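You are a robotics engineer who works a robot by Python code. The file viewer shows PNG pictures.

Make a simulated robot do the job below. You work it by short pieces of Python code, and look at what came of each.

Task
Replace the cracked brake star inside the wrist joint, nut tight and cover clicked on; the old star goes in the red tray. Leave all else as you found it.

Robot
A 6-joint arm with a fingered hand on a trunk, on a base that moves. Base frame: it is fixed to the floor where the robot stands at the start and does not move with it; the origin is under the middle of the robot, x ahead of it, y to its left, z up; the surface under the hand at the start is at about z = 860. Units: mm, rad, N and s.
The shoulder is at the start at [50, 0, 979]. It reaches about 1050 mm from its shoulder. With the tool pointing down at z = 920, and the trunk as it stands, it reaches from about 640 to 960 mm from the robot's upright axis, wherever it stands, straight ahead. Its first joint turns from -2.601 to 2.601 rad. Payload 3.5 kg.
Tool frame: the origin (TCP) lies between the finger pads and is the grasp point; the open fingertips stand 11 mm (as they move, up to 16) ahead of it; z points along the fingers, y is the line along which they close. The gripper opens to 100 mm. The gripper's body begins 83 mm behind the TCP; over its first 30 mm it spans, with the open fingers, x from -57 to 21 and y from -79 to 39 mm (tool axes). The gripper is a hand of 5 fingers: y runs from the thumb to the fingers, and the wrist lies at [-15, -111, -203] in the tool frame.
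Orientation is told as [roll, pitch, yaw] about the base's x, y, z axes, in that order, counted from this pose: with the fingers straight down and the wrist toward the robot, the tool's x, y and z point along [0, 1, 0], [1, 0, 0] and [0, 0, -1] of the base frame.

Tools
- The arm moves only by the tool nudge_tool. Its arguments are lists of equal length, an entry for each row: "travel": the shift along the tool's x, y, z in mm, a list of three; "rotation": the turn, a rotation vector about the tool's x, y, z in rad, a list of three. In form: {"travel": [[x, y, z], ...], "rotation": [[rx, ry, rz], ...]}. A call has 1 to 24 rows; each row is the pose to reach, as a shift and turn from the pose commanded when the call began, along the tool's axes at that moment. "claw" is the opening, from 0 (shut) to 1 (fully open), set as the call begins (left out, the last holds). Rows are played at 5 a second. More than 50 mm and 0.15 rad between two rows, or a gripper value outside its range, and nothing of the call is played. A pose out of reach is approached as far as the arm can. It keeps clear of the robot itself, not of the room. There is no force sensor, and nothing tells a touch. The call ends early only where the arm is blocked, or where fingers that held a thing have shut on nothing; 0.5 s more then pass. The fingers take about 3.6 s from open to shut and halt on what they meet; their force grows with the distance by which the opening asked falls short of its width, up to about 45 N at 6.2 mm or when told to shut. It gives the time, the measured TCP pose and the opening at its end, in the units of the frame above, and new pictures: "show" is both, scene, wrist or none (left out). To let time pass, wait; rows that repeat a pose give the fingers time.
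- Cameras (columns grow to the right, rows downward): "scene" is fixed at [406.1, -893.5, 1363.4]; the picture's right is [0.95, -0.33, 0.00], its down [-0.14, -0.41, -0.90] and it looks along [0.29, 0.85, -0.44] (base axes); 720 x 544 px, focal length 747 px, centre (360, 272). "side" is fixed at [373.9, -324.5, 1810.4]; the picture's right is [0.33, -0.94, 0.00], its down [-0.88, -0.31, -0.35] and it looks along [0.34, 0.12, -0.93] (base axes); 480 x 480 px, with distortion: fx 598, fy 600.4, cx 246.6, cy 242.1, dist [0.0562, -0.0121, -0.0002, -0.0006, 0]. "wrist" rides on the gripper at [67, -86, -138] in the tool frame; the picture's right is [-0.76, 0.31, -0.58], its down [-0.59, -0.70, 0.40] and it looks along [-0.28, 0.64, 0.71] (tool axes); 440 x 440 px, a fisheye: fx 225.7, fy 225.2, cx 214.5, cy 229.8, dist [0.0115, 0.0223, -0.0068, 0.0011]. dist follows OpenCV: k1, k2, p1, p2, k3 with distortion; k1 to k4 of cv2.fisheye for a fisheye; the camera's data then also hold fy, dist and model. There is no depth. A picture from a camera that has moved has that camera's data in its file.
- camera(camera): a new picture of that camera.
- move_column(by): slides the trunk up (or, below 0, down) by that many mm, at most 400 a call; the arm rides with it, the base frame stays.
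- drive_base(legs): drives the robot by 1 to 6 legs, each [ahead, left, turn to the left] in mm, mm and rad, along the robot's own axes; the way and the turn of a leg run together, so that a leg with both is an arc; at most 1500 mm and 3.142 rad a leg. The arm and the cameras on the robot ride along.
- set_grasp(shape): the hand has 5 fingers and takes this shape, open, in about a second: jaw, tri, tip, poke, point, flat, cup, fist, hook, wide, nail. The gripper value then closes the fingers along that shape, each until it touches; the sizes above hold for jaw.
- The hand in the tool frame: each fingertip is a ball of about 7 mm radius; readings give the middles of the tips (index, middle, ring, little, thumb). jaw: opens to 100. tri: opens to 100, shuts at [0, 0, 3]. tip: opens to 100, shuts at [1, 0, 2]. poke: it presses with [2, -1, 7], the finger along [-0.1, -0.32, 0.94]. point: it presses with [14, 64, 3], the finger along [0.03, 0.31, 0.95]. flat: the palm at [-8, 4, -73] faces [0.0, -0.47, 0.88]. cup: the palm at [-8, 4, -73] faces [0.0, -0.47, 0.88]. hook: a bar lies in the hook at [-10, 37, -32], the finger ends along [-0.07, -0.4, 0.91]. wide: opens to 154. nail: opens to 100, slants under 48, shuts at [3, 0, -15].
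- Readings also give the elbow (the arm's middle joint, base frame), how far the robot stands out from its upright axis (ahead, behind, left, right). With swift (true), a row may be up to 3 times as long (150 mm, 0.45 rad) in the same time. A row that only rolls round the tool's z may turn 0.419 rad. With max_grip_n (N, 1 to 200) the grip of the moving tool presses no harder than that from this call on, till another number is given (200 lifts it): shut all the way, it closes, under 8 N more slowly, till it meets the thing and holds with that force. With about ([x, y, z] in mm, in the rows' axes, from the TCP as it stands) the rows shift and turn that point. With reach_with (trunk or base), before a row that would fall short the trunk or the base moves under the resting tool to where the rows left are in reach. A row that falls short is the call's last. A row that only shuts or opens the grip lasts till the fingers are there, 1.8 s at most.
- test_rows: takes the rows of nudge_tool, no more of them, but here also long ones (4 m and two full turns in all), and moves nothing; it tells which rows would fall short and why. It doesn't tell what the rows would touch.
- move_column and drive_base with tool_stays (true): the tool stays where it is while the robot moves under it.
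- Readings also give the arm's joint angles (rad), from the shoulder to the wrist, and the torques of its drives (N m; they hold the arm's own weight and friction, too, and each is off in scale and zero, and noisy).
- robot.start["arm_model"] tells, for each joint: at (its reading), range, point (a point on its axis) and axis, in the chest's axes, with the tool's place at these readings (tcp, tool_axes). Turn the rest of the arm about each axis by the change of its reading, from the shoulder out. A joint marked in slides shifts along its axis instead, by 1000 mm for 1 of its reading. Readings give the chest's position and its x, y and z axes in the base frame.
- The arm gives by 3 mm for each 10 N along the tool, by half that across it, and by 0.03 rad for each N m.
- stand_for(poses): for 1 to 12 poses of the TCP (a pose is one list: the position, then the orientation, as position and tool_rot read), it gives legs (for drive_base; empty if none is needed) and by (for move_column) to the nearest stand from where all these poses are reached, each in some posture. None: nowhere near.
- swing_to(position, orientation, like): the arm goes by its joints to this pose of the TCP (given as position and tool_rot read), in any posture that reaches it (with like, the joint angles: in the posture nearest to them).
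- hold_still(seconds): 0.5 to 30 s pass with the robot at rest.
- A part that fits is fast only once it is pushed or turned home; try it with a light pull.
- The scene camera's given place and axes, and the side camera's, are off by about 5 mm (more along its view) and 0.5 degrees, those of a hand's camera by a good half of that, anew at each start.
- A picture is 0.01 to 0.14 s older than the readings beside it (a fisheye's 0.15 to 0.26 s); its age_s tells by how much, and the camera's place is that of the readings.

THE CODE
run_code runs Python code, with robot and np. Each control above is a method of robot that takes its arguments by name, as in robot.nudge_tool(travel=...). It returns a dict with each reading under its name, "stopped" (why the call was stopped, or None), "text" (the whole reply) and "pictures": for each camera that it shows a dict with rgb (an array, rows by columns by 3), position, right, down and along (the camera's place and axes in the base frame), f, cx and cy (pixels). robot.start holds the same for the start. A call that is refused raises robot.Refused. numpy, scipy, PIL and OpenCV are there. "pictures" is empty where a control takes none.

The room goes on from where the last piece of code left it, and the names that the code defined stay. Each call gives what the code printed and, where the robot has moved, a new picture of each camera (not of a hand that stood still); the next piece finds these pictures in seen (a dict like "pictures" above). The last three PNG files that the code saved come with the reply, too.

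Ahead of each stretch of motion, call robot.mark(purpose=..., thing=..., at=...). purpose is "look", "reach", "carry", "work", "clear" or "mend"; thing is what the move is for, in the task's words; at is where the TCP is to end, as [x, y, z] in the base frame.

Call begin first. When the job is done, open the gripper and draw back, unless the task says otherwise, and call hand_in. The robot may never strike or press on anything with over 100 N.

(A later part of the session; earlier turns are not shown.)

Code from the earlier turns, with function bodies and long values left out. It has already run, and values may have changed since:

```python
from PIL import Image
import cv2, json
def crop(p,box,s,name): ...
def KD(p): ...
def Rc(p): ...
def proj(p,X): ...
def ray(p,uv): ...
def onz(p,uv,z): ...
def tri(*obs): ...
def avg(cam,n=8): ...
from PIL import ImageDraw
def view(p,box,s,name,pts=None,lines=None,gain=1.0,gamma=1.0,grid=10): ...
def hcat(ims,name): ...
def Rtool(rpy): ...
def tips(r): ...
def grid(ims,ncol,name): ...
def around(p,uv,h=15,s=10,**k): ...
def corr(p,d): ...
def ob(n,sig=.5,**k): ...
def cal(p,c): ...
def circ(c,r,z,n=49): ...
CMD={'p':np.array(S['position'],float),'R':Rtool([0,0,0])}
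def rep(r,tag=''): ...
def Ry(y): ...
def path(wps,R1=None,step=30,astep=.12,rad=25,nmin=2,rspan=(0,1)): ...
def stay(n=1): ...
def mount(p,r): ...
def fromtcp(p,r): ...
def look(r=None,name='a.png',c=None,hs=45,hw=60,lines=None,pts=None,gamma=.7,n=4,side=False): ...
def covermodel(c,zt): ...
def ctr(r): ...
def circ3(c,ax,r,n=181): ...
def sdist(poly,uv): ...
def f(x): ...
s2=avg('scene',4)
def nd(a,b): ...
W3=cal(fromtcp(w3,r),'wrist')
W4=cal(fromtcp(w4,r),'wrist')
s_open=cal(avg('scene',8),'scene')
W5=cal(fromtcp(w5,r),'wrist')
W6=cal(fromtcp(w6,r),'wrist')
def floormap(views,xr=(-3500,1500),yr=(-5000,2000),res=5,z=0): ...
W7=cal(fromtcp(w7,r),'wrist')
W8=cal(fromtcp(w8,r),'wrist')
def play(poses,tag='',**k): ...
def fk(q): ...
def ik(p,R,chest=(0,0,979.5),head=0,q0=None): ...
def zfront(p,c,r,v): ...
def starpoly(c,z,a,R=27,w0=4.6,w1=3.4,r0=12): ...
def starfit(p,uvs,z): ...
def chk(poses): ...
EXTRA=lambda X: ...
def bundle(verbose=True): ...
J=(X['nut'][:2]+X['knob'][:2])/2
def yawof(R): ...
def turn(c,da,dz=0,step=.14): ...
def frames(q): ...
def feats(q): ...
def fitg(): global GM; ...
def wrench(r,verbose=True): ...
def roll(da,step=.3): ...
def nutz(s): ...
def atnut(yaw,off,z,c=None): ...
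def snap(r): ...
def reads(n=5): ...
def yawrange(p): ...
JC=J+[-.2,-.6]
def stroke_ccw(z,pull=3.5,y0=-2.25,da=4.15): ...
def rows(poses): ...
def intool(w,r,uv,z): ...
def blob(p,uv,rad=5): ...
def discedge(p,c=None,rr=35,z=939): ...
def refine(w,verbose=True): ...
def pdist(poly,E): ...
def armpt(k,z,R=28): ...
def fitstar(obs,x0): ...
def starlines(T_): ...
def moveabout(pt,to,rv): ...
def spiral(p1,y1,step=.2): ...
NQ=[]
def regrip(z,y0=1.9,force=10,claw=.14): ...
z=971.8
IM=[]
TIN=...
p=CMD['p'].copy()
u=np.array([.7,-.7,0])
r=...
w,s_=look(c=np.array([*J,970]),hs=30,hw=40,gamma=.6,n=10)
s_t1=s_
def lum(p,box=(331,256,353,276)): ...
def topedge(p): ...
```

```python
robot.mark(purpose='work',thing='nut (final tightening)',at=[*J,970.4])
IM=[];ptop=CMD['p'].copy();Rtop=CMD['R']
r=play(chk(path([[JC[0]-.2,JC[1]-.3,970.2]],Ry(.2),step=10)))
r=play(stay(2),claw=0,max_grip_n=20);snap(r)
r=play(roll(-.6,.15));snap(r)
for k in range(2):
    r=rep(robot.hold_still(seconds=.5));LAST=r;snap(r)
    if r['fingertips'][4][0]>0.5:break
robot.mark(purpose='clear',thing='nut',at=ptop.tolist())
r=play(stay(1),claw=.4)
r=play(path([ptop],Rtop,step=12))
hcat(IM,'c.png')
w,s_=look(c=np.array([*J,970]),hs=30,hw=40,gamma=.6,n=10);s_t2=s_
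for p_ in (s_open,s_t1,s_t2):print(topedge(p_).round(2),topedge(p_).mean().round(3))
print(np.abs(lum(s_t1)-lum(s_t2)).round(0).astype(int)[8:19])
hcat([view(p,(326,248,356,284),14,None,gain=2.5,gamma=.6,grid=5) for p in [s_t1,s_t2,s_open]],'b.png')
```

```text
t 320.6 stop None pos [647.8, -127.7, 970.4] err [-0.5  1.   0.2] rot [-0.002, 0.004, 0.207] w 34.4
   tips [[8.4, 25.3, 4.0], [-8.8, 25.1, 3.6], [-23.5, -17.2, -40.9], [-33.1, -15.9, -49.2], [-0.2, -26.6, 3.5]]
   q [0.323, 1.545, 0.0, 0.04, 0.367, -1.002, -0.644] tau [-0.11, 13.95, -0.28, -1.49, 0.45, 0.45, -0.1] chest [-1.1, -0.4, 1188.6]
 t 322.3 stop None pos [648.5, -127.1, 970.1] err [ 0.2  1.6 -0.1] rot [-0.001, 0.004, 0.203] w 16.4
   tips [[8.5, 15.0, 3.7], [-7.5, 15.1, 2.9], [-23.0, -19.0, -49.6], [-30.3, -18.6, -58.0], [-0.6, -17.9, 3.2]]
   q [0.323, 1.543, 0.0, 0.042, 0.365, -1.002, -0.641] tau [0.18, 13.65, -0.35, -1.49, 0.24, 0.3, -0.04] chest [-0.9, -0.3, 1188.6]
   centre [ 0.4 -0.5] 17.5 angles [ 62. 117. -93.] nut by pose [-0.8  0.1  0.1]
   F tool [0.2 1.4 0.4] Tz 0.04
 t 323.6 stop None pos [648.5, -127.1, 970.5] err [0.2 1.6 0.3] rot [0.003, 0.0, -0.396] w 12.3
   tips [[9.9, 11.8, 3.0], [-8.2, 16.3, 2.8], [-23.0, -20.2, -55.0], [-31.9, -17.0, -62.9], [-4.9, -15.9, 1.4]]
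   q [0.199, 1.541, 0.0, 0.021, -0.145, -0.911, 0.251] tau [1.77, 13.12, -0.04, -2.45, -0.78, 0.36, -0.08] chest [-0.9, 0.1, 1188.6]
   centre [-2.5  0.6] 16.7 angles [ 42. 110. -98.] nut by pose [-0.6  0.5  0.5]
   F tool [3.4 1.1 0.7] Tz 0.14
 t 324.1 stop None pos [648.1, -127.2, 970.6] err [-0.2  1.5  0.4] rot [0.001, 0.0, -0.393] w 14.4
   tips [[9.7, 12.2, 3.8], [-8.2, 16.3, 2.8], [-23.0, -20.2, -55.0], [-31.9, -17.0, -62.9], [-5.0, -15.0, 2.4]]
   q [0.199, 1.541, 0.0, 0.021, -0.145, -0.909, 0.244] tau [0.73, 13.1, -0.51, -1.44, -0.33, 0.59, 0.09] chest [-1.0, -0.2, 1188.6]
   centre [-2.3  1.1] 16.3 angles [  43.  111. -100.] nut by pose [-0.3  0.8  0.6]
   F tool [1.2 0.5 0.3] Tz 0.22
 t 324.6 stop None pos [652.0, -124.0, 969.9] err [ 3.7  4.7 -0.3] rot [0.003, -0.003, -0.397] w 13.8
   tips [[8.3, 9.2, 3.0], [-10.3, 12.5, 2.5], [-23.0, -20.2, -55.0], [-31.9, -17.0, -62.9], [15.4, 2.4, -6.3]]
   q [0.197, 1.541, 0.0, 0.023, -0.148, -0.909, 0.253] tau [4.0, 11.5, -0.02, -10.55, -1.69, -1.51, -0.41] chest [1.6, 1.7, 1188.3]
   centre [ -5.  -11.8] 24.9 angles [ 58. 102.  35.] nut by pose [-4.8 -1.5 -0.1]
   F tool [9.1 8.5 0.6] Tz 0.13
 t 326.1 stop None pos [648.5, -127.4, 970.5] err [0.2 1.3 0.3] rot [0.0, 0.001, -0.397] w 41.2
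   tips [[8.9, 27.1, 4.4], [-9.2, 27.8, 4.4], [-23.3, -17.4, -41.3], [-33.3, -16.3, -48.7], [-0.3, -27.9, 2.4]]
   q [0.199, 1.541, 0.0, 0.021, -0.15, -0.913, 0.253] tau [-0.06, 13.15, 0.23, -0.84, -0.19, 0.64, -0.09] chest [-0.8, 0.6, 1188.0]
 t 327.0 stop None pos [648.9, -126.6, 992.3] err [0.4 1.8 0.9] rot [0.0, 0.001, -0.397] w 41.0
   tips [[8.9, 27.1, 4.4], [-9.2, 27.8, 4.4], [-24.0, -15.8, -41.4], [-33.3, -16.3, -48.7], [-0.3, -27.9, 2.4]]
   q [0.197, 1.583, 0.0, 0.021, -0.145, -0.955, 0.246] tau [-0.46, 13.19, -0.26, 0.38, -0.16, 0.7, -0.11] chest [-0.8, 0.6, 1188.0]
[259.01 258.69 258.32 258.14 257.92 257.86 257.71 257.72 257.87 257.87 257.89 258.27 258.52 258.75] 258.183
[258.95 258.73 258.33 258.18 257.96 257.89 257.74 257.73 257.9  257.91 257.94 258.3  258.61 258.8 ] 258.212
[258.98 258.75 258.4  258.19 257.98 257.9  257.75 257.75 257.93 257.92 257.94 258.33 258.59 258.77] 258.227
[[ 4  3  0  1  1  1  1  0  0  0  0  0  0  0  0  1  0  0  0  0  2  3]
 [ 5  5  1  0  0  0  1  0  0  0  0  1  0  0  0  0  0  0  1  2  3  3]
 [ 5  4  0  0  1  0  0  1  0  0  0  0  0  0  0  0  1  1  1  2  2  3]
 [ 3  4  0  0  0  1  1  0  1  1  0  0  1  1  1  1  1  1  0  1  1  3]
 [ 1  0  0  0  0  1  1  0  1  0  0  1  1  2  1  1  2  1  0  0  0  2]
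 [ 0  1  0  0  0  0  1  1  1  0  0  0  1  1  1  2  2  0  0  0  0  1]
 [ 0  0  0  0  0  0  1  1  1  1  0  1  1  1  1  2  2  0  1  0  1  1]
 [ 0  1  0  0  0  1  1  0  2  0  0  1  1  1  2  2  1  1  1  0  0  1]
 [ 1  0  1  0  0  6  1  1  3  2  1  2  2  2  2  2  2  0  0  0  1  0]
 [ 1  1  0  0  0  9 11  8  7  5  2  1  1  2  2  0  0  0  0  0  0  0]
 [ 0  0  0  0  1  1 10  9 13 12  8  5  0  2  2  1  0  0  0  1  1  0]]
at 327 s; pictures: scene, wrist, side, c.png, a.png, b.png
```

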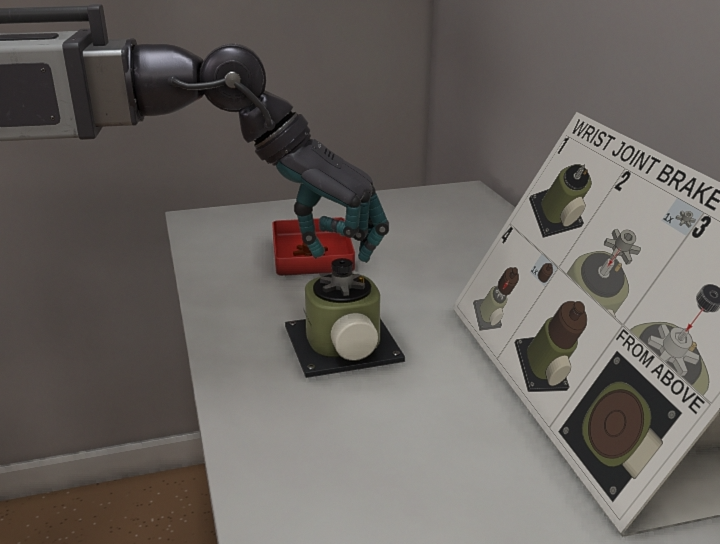

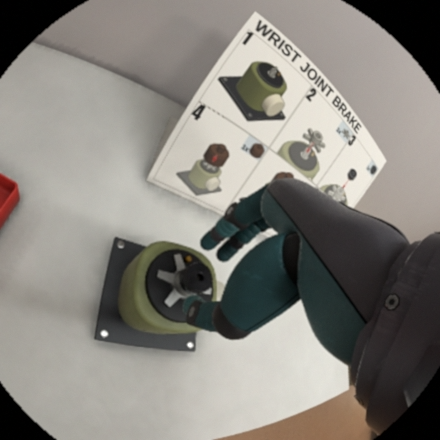

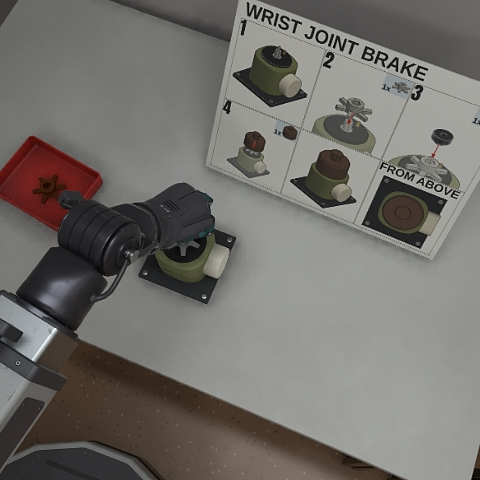

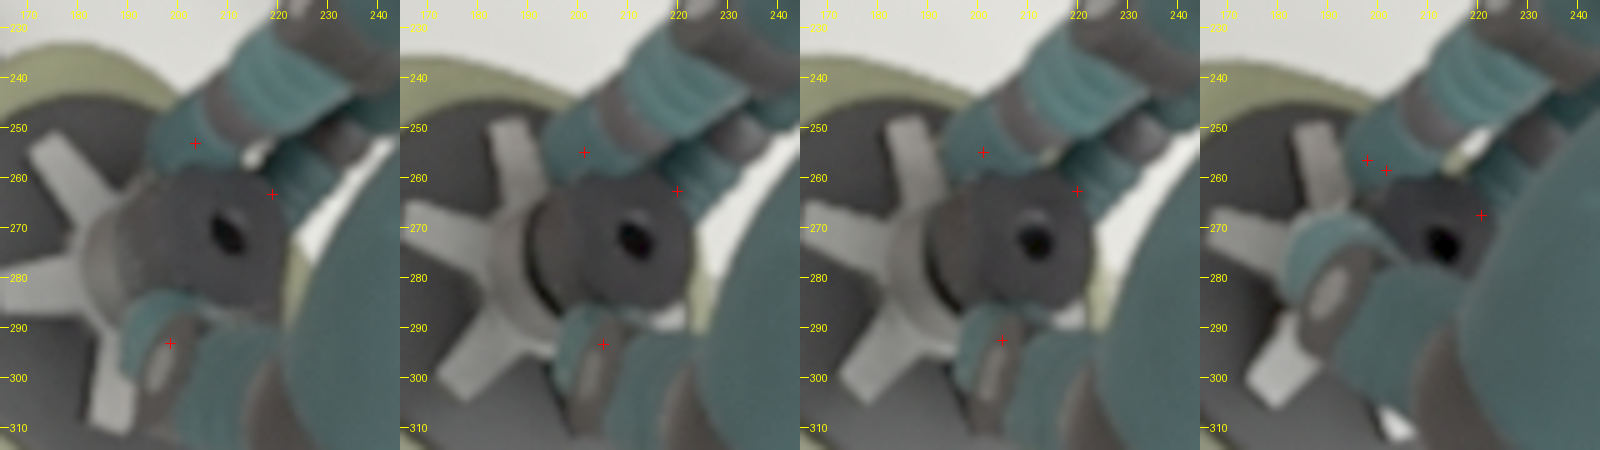

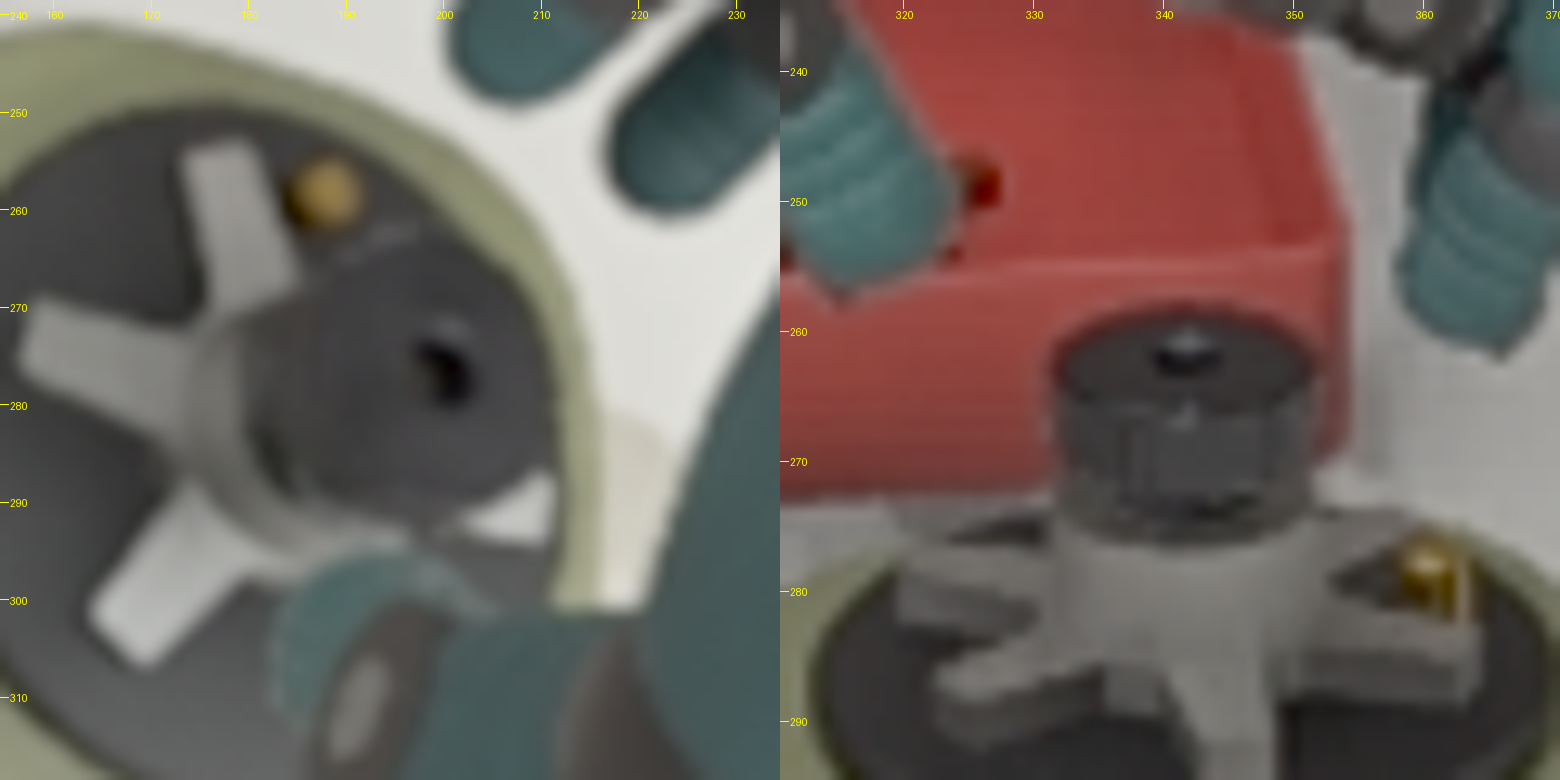

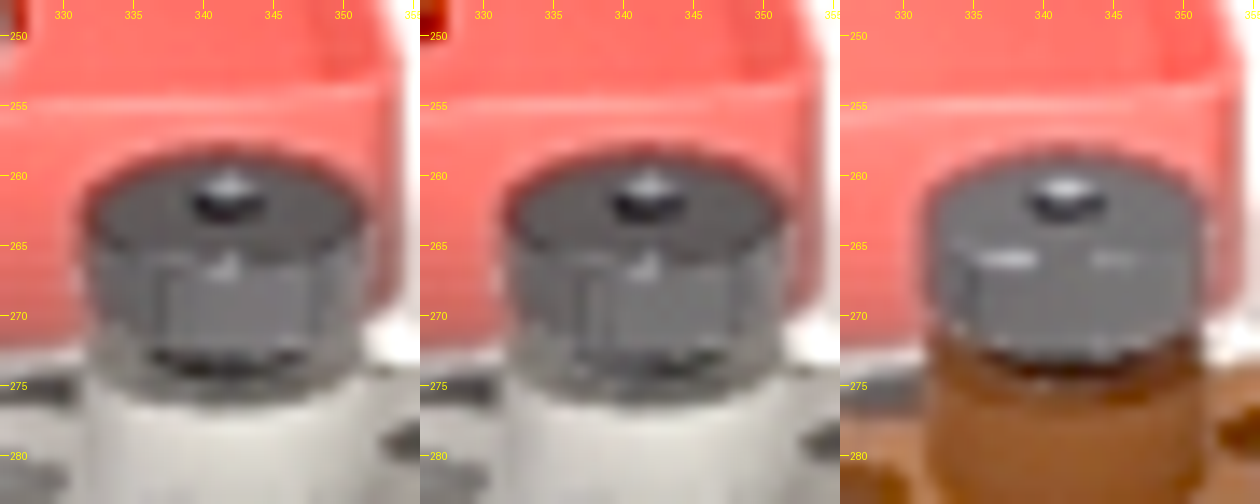

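```python
def sync(r):
    global LAST;LAST=r;CMD['p']=np.array(r['position'],float);CMD['R']=Rtool(r['tool_rot'])
def drive(legs,**k):
    r=robot.drive_base(legs=legs,**k);sync(r);rep(r);print('   base',r['robot x, y, heading'],r['stands out']);return r
def column(by,**k):
    r=robot.move_column(by=by,**k);sync(r);rep(r);return r
WV=[W3,W4,W5,W6,W7,W8]
def wlook(name='a.png',n=8,gamma=.8):
    W=cal(fromtcp(avg('wrist',n),LAST),'wrist');WV.append(W);view(W,(0,0,440,440),3,name,grid=20,gamma=gamma);return W
robot.mark(purpose='mend',thing='cover (search the far floor)',at=[-365,-2960,1090])
r=play(chk(path([[650,-128,1030],[680,-130,1090]],Ry(-.55),step=30)))
r=drive([[0,0,-1.65],[1400,0,0],[900,0,0]])
W=wlook()
```

```text
t 328.4 stop None pos [680.7, -128.2, 1092.0] err [0.7 1.8 2. ] rot [0.004, -0.001, -0.545] w 41.0
   tips [[8.9, 27.1, 4.4], [-9.2, 27.8, 4.4], [-24.0, -15.8, -41.4], [-33.3, -16.3, -48.7], [-0.3, -27.9, 2.4]]
   q [0.157, 1.768, 0.0, 0.066, -0.248, -1.168, 0.415] tau [-0.7, 13.51, -0.34, 5.24, -0.32, 0.77, -0.08] chest [-0.7, 0.6, 1188.0]
 t 344.4 stop None pos [-435.5, -2962.2, 1092.4] err [0. 0. 0.] rot [0.002, -0.003, -2.227] w 41.0
   tips [[8.9, 27.1, 4.4], [-9.2, 27.8, 4.4], [-24.0, -15.8, -41.4], [-33.3, -16.3, -48.7], [-0.3, -27.9, 2.4]]
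   q [0.157, 1.766, 0.0, 0.065, -0.248, -1.166, 0.414] tau [-0.25, 13.97, -0.27, 5.17, -0.34, 0.67, -0.13] chest [-231.8, -2298.1, 1189.0]
   base [-232.5, -2297.5, -1.685] [732.0, 337.0, 310.0, 310.0]
at 344 s; pictures: scene, wrist, side, a.png
```

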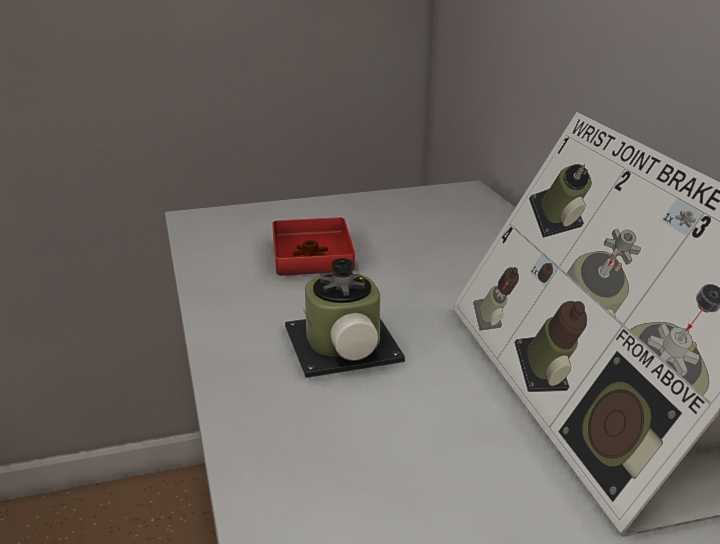

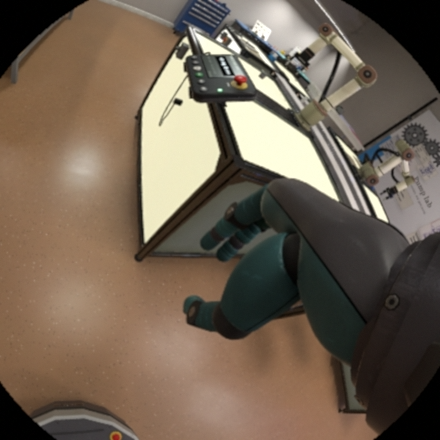

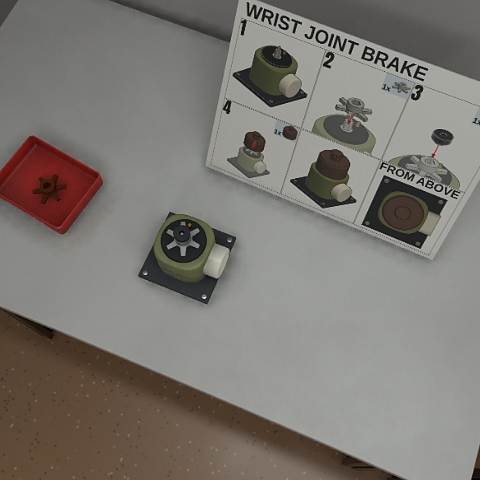

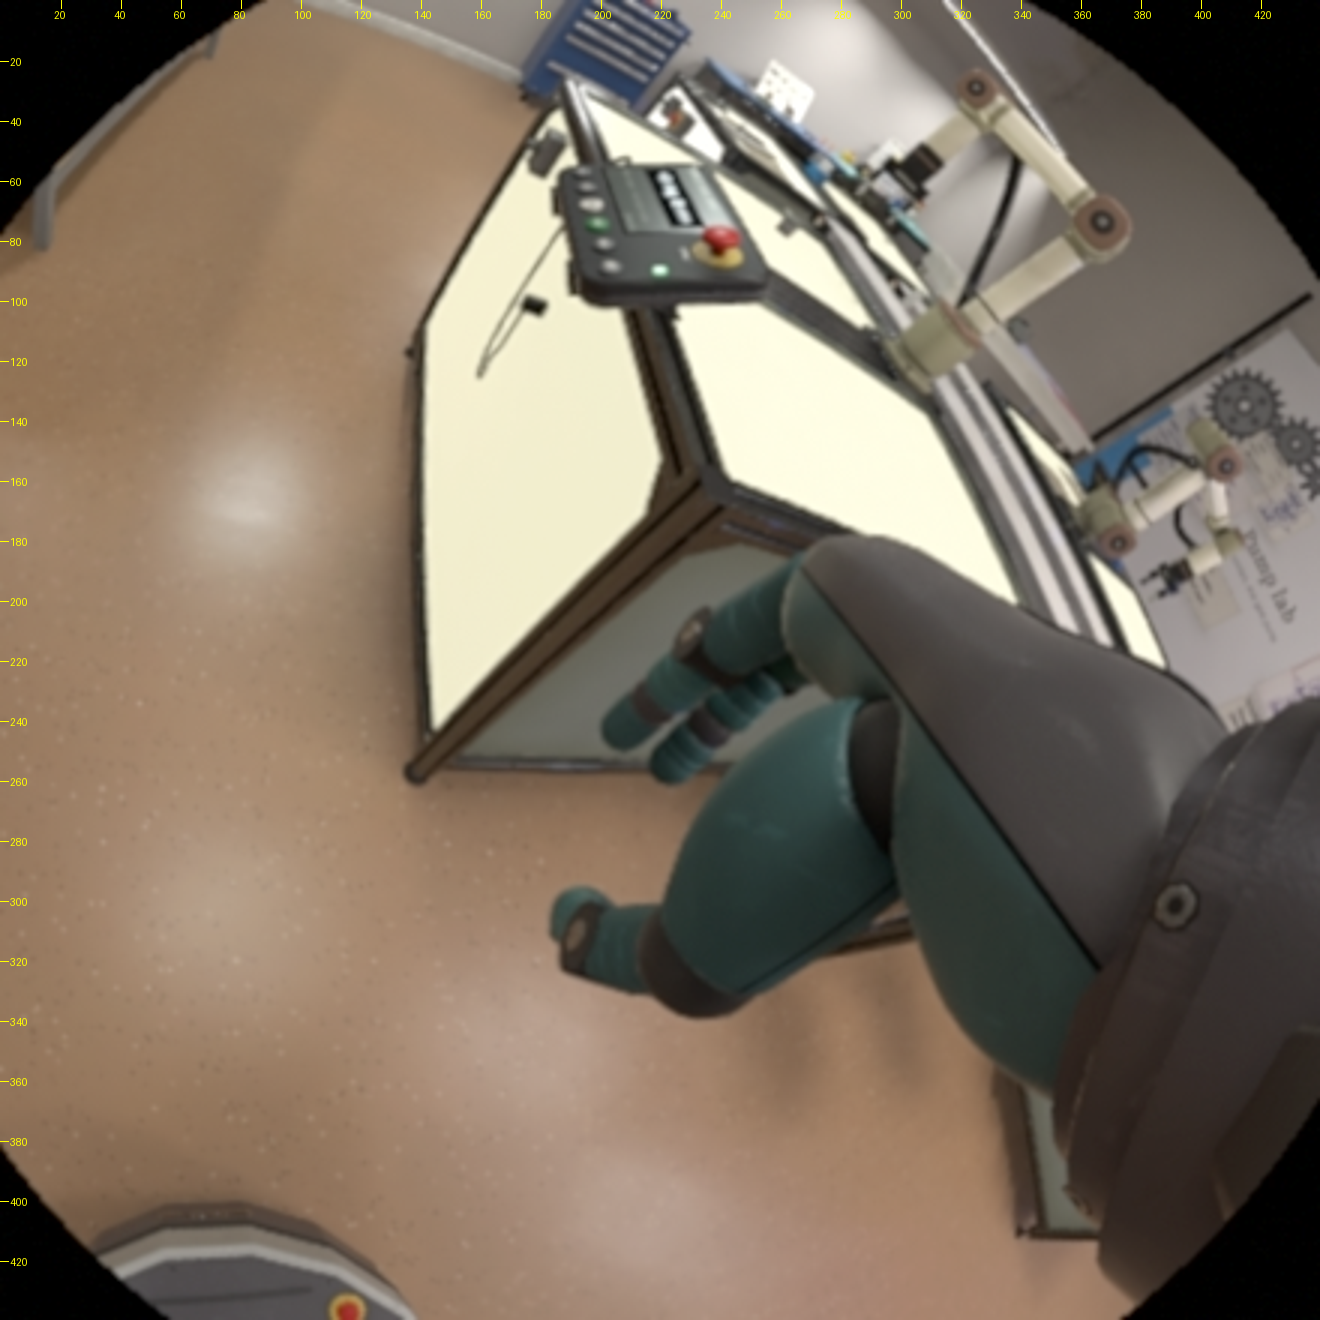

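```python
def Rside(az,el=0):
    a=np.array([np.cos(az)*np.cos(el),np.sin(az)*np.cos(el),np.sin(el)]);x=np.array([np.cos(az)*np.sin(el),np.sin(az)*np.sin(el),-np.cos(el)]);b=np.cross(a,x)
    return np.array([x,.6*a+.8*b,.8*a-.6*b]).T
print(np.linalg.det(Rside(0)))
robot.mark(purpose='mend',thing='cover (look under the cabinets)',at=[-450,-3180,142])
r=column(-400);r=column(-260)
B=np.array(r['robot x, y, heading']);ch=np.array(r['chest position'])
def lowpose(az,z,armaz=None,rad=700):
    B=LAST['robot x, y, heading'];armaz=B[2] if armaz is None else armaz
    R=Rside(az);wp=np.array([B[0]+50*np.cos(B[2])+rad*np.cos(armaz),B[1]+50*np.sin(B[2])+rad*np.sin(armaz),z+15])
    return wp+R@np.array([15,111,203.]),R
p,R=lowpose(-2.4,142,rad=690);print(p)
P_=path([p+[0,0,90],p],R,step=30,astep=.12,rspan=(0,.85));print(len(P_))
q=np.array(r['joint angles'])
for a,b in P_[::2]:
    q,ok=ik(a,b,ch,B[2],q);print(a.round(),q.round(2),ok)
print(robot.test_rows(**rows(P_))['text'])
```

```text
1.0
 t 350.1 stop None pos [-434.7, -2962.0, 691.9] err [0. 0. 0.] rot [0.002, -0.003, -2.227] w 41.0
   tips [[8.9, 27.1, 4.4], [-9.2, 27.8, 4.4], [-24.0, -15.8, -41.4], [-33.3, -16.3, -48.7], [-0.3, -27.9, 2.4]]
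   q [0.157, 1.772, 0.0, 0.065, -0.248, -1.169, 0.414] tau [-0.14, 13.67, 0.03, 5.37, -0.38, 0.77, -0.04] chest [-231.5, -2298.0, 786.1]
 t 353.7 stop None pos [-436.0, -2961.6, 432.4] err [0. 0. 0.] rot [0.002, -0.003, -2.226] w 41.0
   tips [[8.9, 27.1, 4.4], [-9.2, 27.8, 4.4], [-24.0, -15.8, -41.4], [-33.3, -16.3, -48.7], [-0.3, -27.9, 2.4]]
   q [0.157, 1.763, 0.0, 0.065, -0.248, -1.162, 0.415] tau [-0.3, 13.85, -0.18, 4.34, -0.36, 0.7, -0.02] chest [-231.8, -2298.7, 530.6]
[ -507.981 -3162.727   142.   ]
23
[ -438. -2966.   428.] [ 0.15  1.75  0.    0.07 -0.28 -1.15  0.41] True
[ -443. -2980.   414.] [ 0.12  1.72  0.    0.08 -0.37 -1.11  0.39] True
[ -450. -3001.   393.] [ 0.08  1.66  0.    0.09 -0.51 -1.05  0.38] True
[ -459. -3026.   368.] [ 0.05  1.59  0.    0.12 -0.69 -0.99  0.37] True
[ -469. -3054.   340.] [ 0.02  1.51  0.    0.14 -0.9  -0.92  0.39] True
[ -480. -3084.   310.] [-0.01  1.42  0.    0.17 -1.14 -0.86  0.42] True
[ -491. -3115.   280.] [-0.02  1.33  0.    0.21 -1.4  -0.82  0.47] True
[ -501. -3144.   250.] [-0.01  1.26  0.    0.24 -1.66 -0.8   0.52] True
[ -508. -3162.   217.] [-0.    1.18  0.    0.27 -1.91 -0.8   0.58] True
[ -508. -3163.   183.] [ 0.    1.12  0.    0.28 -2.04 -0.82  0.64] True
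[ -508. -3163.   158.] [ 0.    1.09  0.    0.3  -2.06 -0.83  0.67] True
[ -508. -3163.   142.] [ 0.    1.07  0.    0.3  -2.08 -0.84  0.69] True
every row is in reach
fingertips at the last pose, as now bent (base frame): [[-509.0, -3189.0, 132.0], [-509.0, -3190.0, 150.0], [-468.0, -3142.0, 165.0], [-460.0, -3141.0, 174.0], [-513.0, -3134.0, 141.0]]
at 354 s; pictures: scene, wrist, side
```

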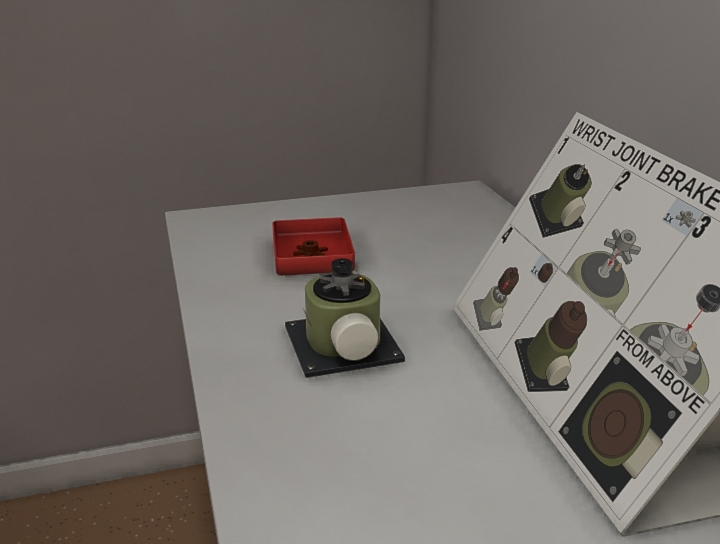

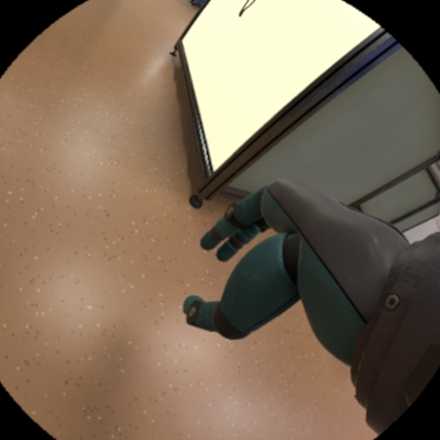

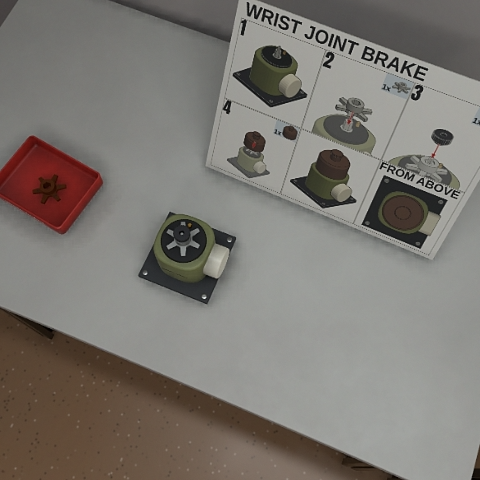

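```python
Wn=cal(fromtcp(seen['wrist'],LAST),'wrist');print('foot',tri((Wn,(196,201)),(W,(138,257.5))))
r=play(P_)
def pano(W,name,az0=None,span=130,el=(-10,8),res=.075,gain=1.3,gamma=.7):
    az0=np.degrees(np.arctan2(W['along'][1],W['along'][0])) if az0 is None else az0
    A=np.radians(az0+np.arange(span/2,-span/2,-res));E=np.radians(np.arange(el[1],el[0],-res));AA,EE=np.meshgrid(A,E)
    D=np.stack([np.cos(AA)*np.cos(EE),np.sin(AA)*np.cos(EE),np.sin(EE)],-1).reshape(-1,3)
    uv=proj(W,W['position']+1000*D).astype(np.float32).reshape(*AA.shape,2)
    a=cv2.remap(W['flt'].astype(np.float32),uv[...,0],uv[...,1],cv2.INTER_CUBIC)/255
    im=Image.fromarray((np.clip(a*gain,0,1)**gamma*255).astype(np.uint8));d=ImageDraw.Draw(im)
    for g in range(-360,360,5):d.text(((az0+span/2-g)/res-8,0),str(g),fill='yellow')
    for g in range(el[0],el[1],2):d.text((0,(el[1]-g)/res-5),str(g),fill='yellow')
    im.save(name)
W=wlook(n=12);print(W['position']);pano(W,'b.png')
```

```text
foot (array([ -764.711, -3309.379,    10.071]), [[-0.1, -0.1], [0.1, 0.1]])
 t 359.3 stop None pos [-507.0, -3161.2, 140.2] err [ 1.   1.5 -1.8] rot [-1.571, -0.001, -1.474] w 41.0
   tips [[8.9, 27.1, 4.4], [-9.2, 27.8, 4.4], [-24.0, -15.8, -41.4], [-33.3, -16.3, -48.7], [-0.3, -27.9, 2.4]]
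   q [0.003, 1.07, 0.0, 0.302, -2.077, -0.846, 0.696] tau [-0.09, 17.85, -0.02, -12.06, -0.78, -0.85, -0.1] chest [-231.7, -2298.9, 530.6]
[ -376.831 -3062.25     75.423]
at 359 s; pictures: scene, wrist, side, a.png, b.png
```

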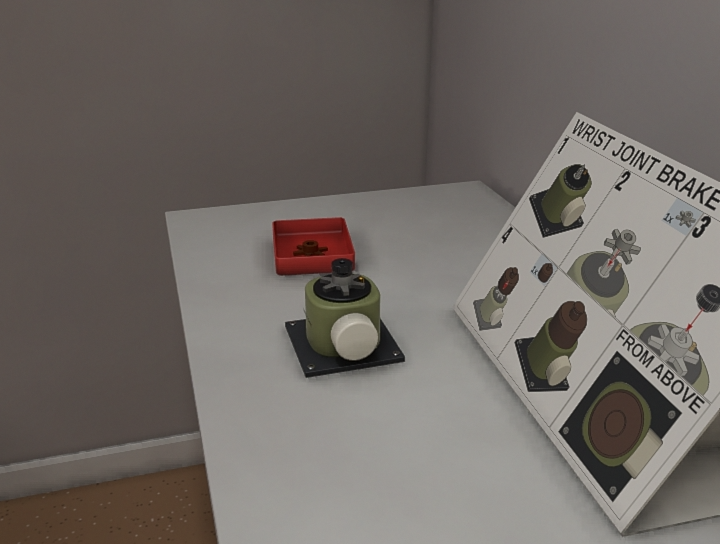

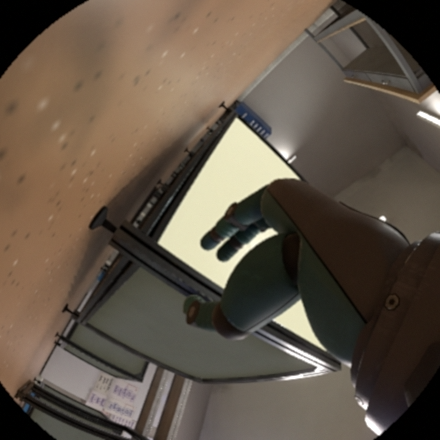

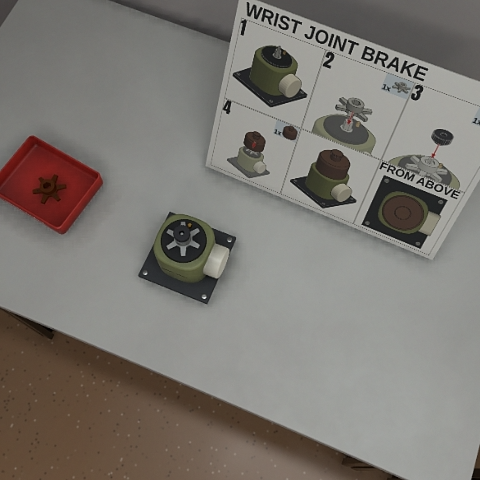

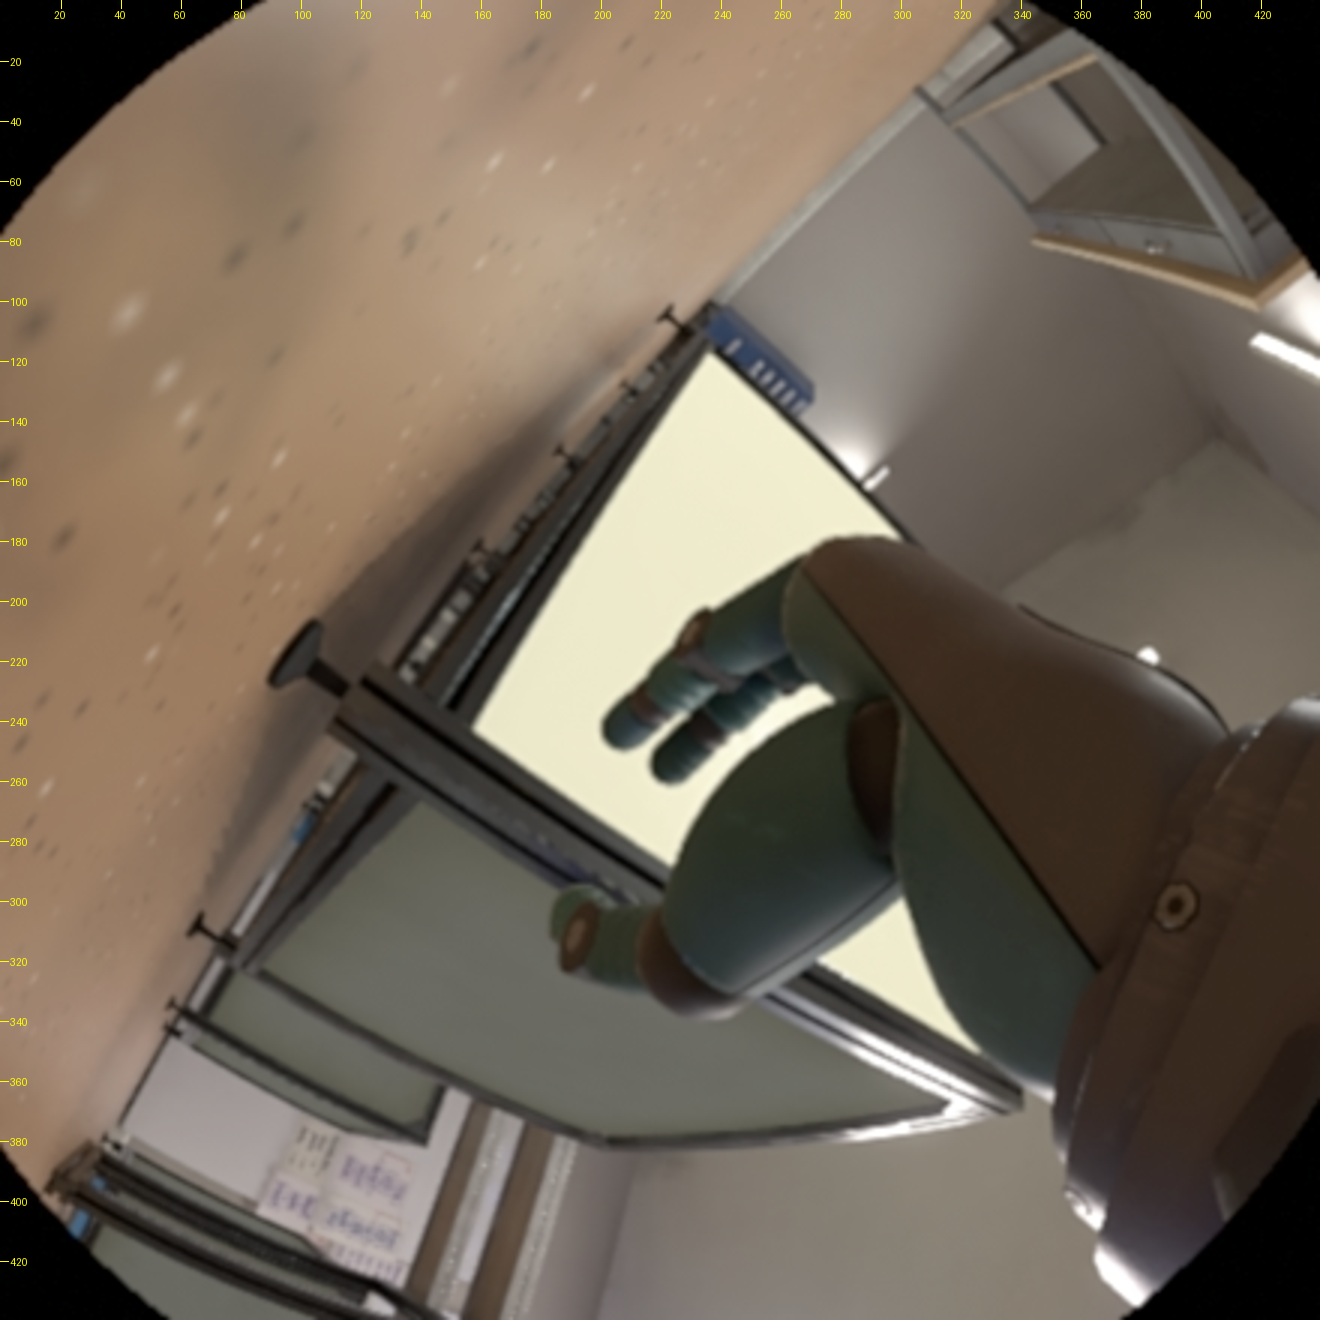

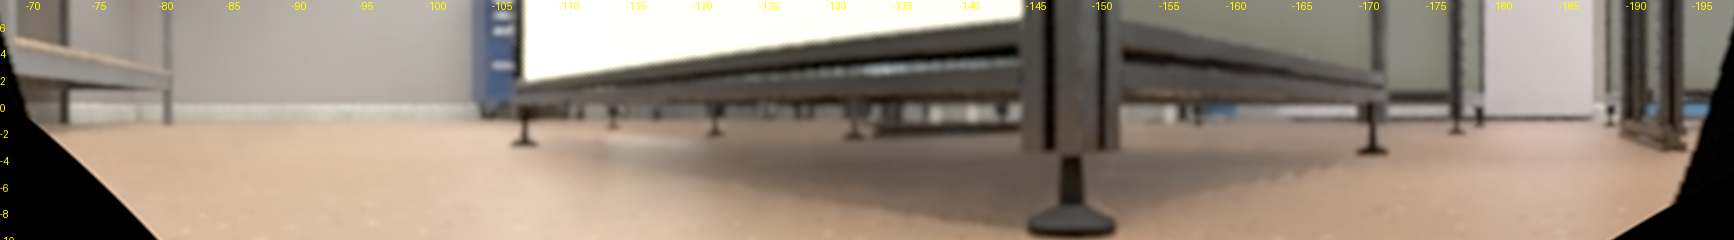

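```python
import inspect
W=cal(fromtcp(avg('wrist',32),LAST),'wrist')
pano(W,'p1.png',az0=-110,span=45,el=(-8,6),res=.03)
pano(W,'p2.png',az0=-155,span=45,el=(-8,6),res=.03)
pano(W,'p3.png',az0=-190,span=45,el=(-8,6),res=.03)
pano(W,'p0.png',az0=-70,span=45,el=(-8,6),res=.03)
ims=[Image.open(f'p{i}.png') for i in range(4)]
o=Image.new('RGB',(ims[0].width,sum(i.height for i in ims)))
y=0
for i in ims:o.paste(i,(0,y));y+=i.height
o.save('a.png')
S=avg('scene',16);D=avg('side',16)
Image.fromarray(S['rgb']).resize((1440,1088),Image.LANCZOS).save('b.png')
Image.fromarray(D['rgb']).resize((1200,1200),Image.LANCZOS).save('c.png')
print(S['position'],D['position'])
```

```text
[ 406.1 -893.5 1363.4] [ 373.9 -324.5 1810.4]
at 359 s; pictures: a.png, b.png, c.png
```

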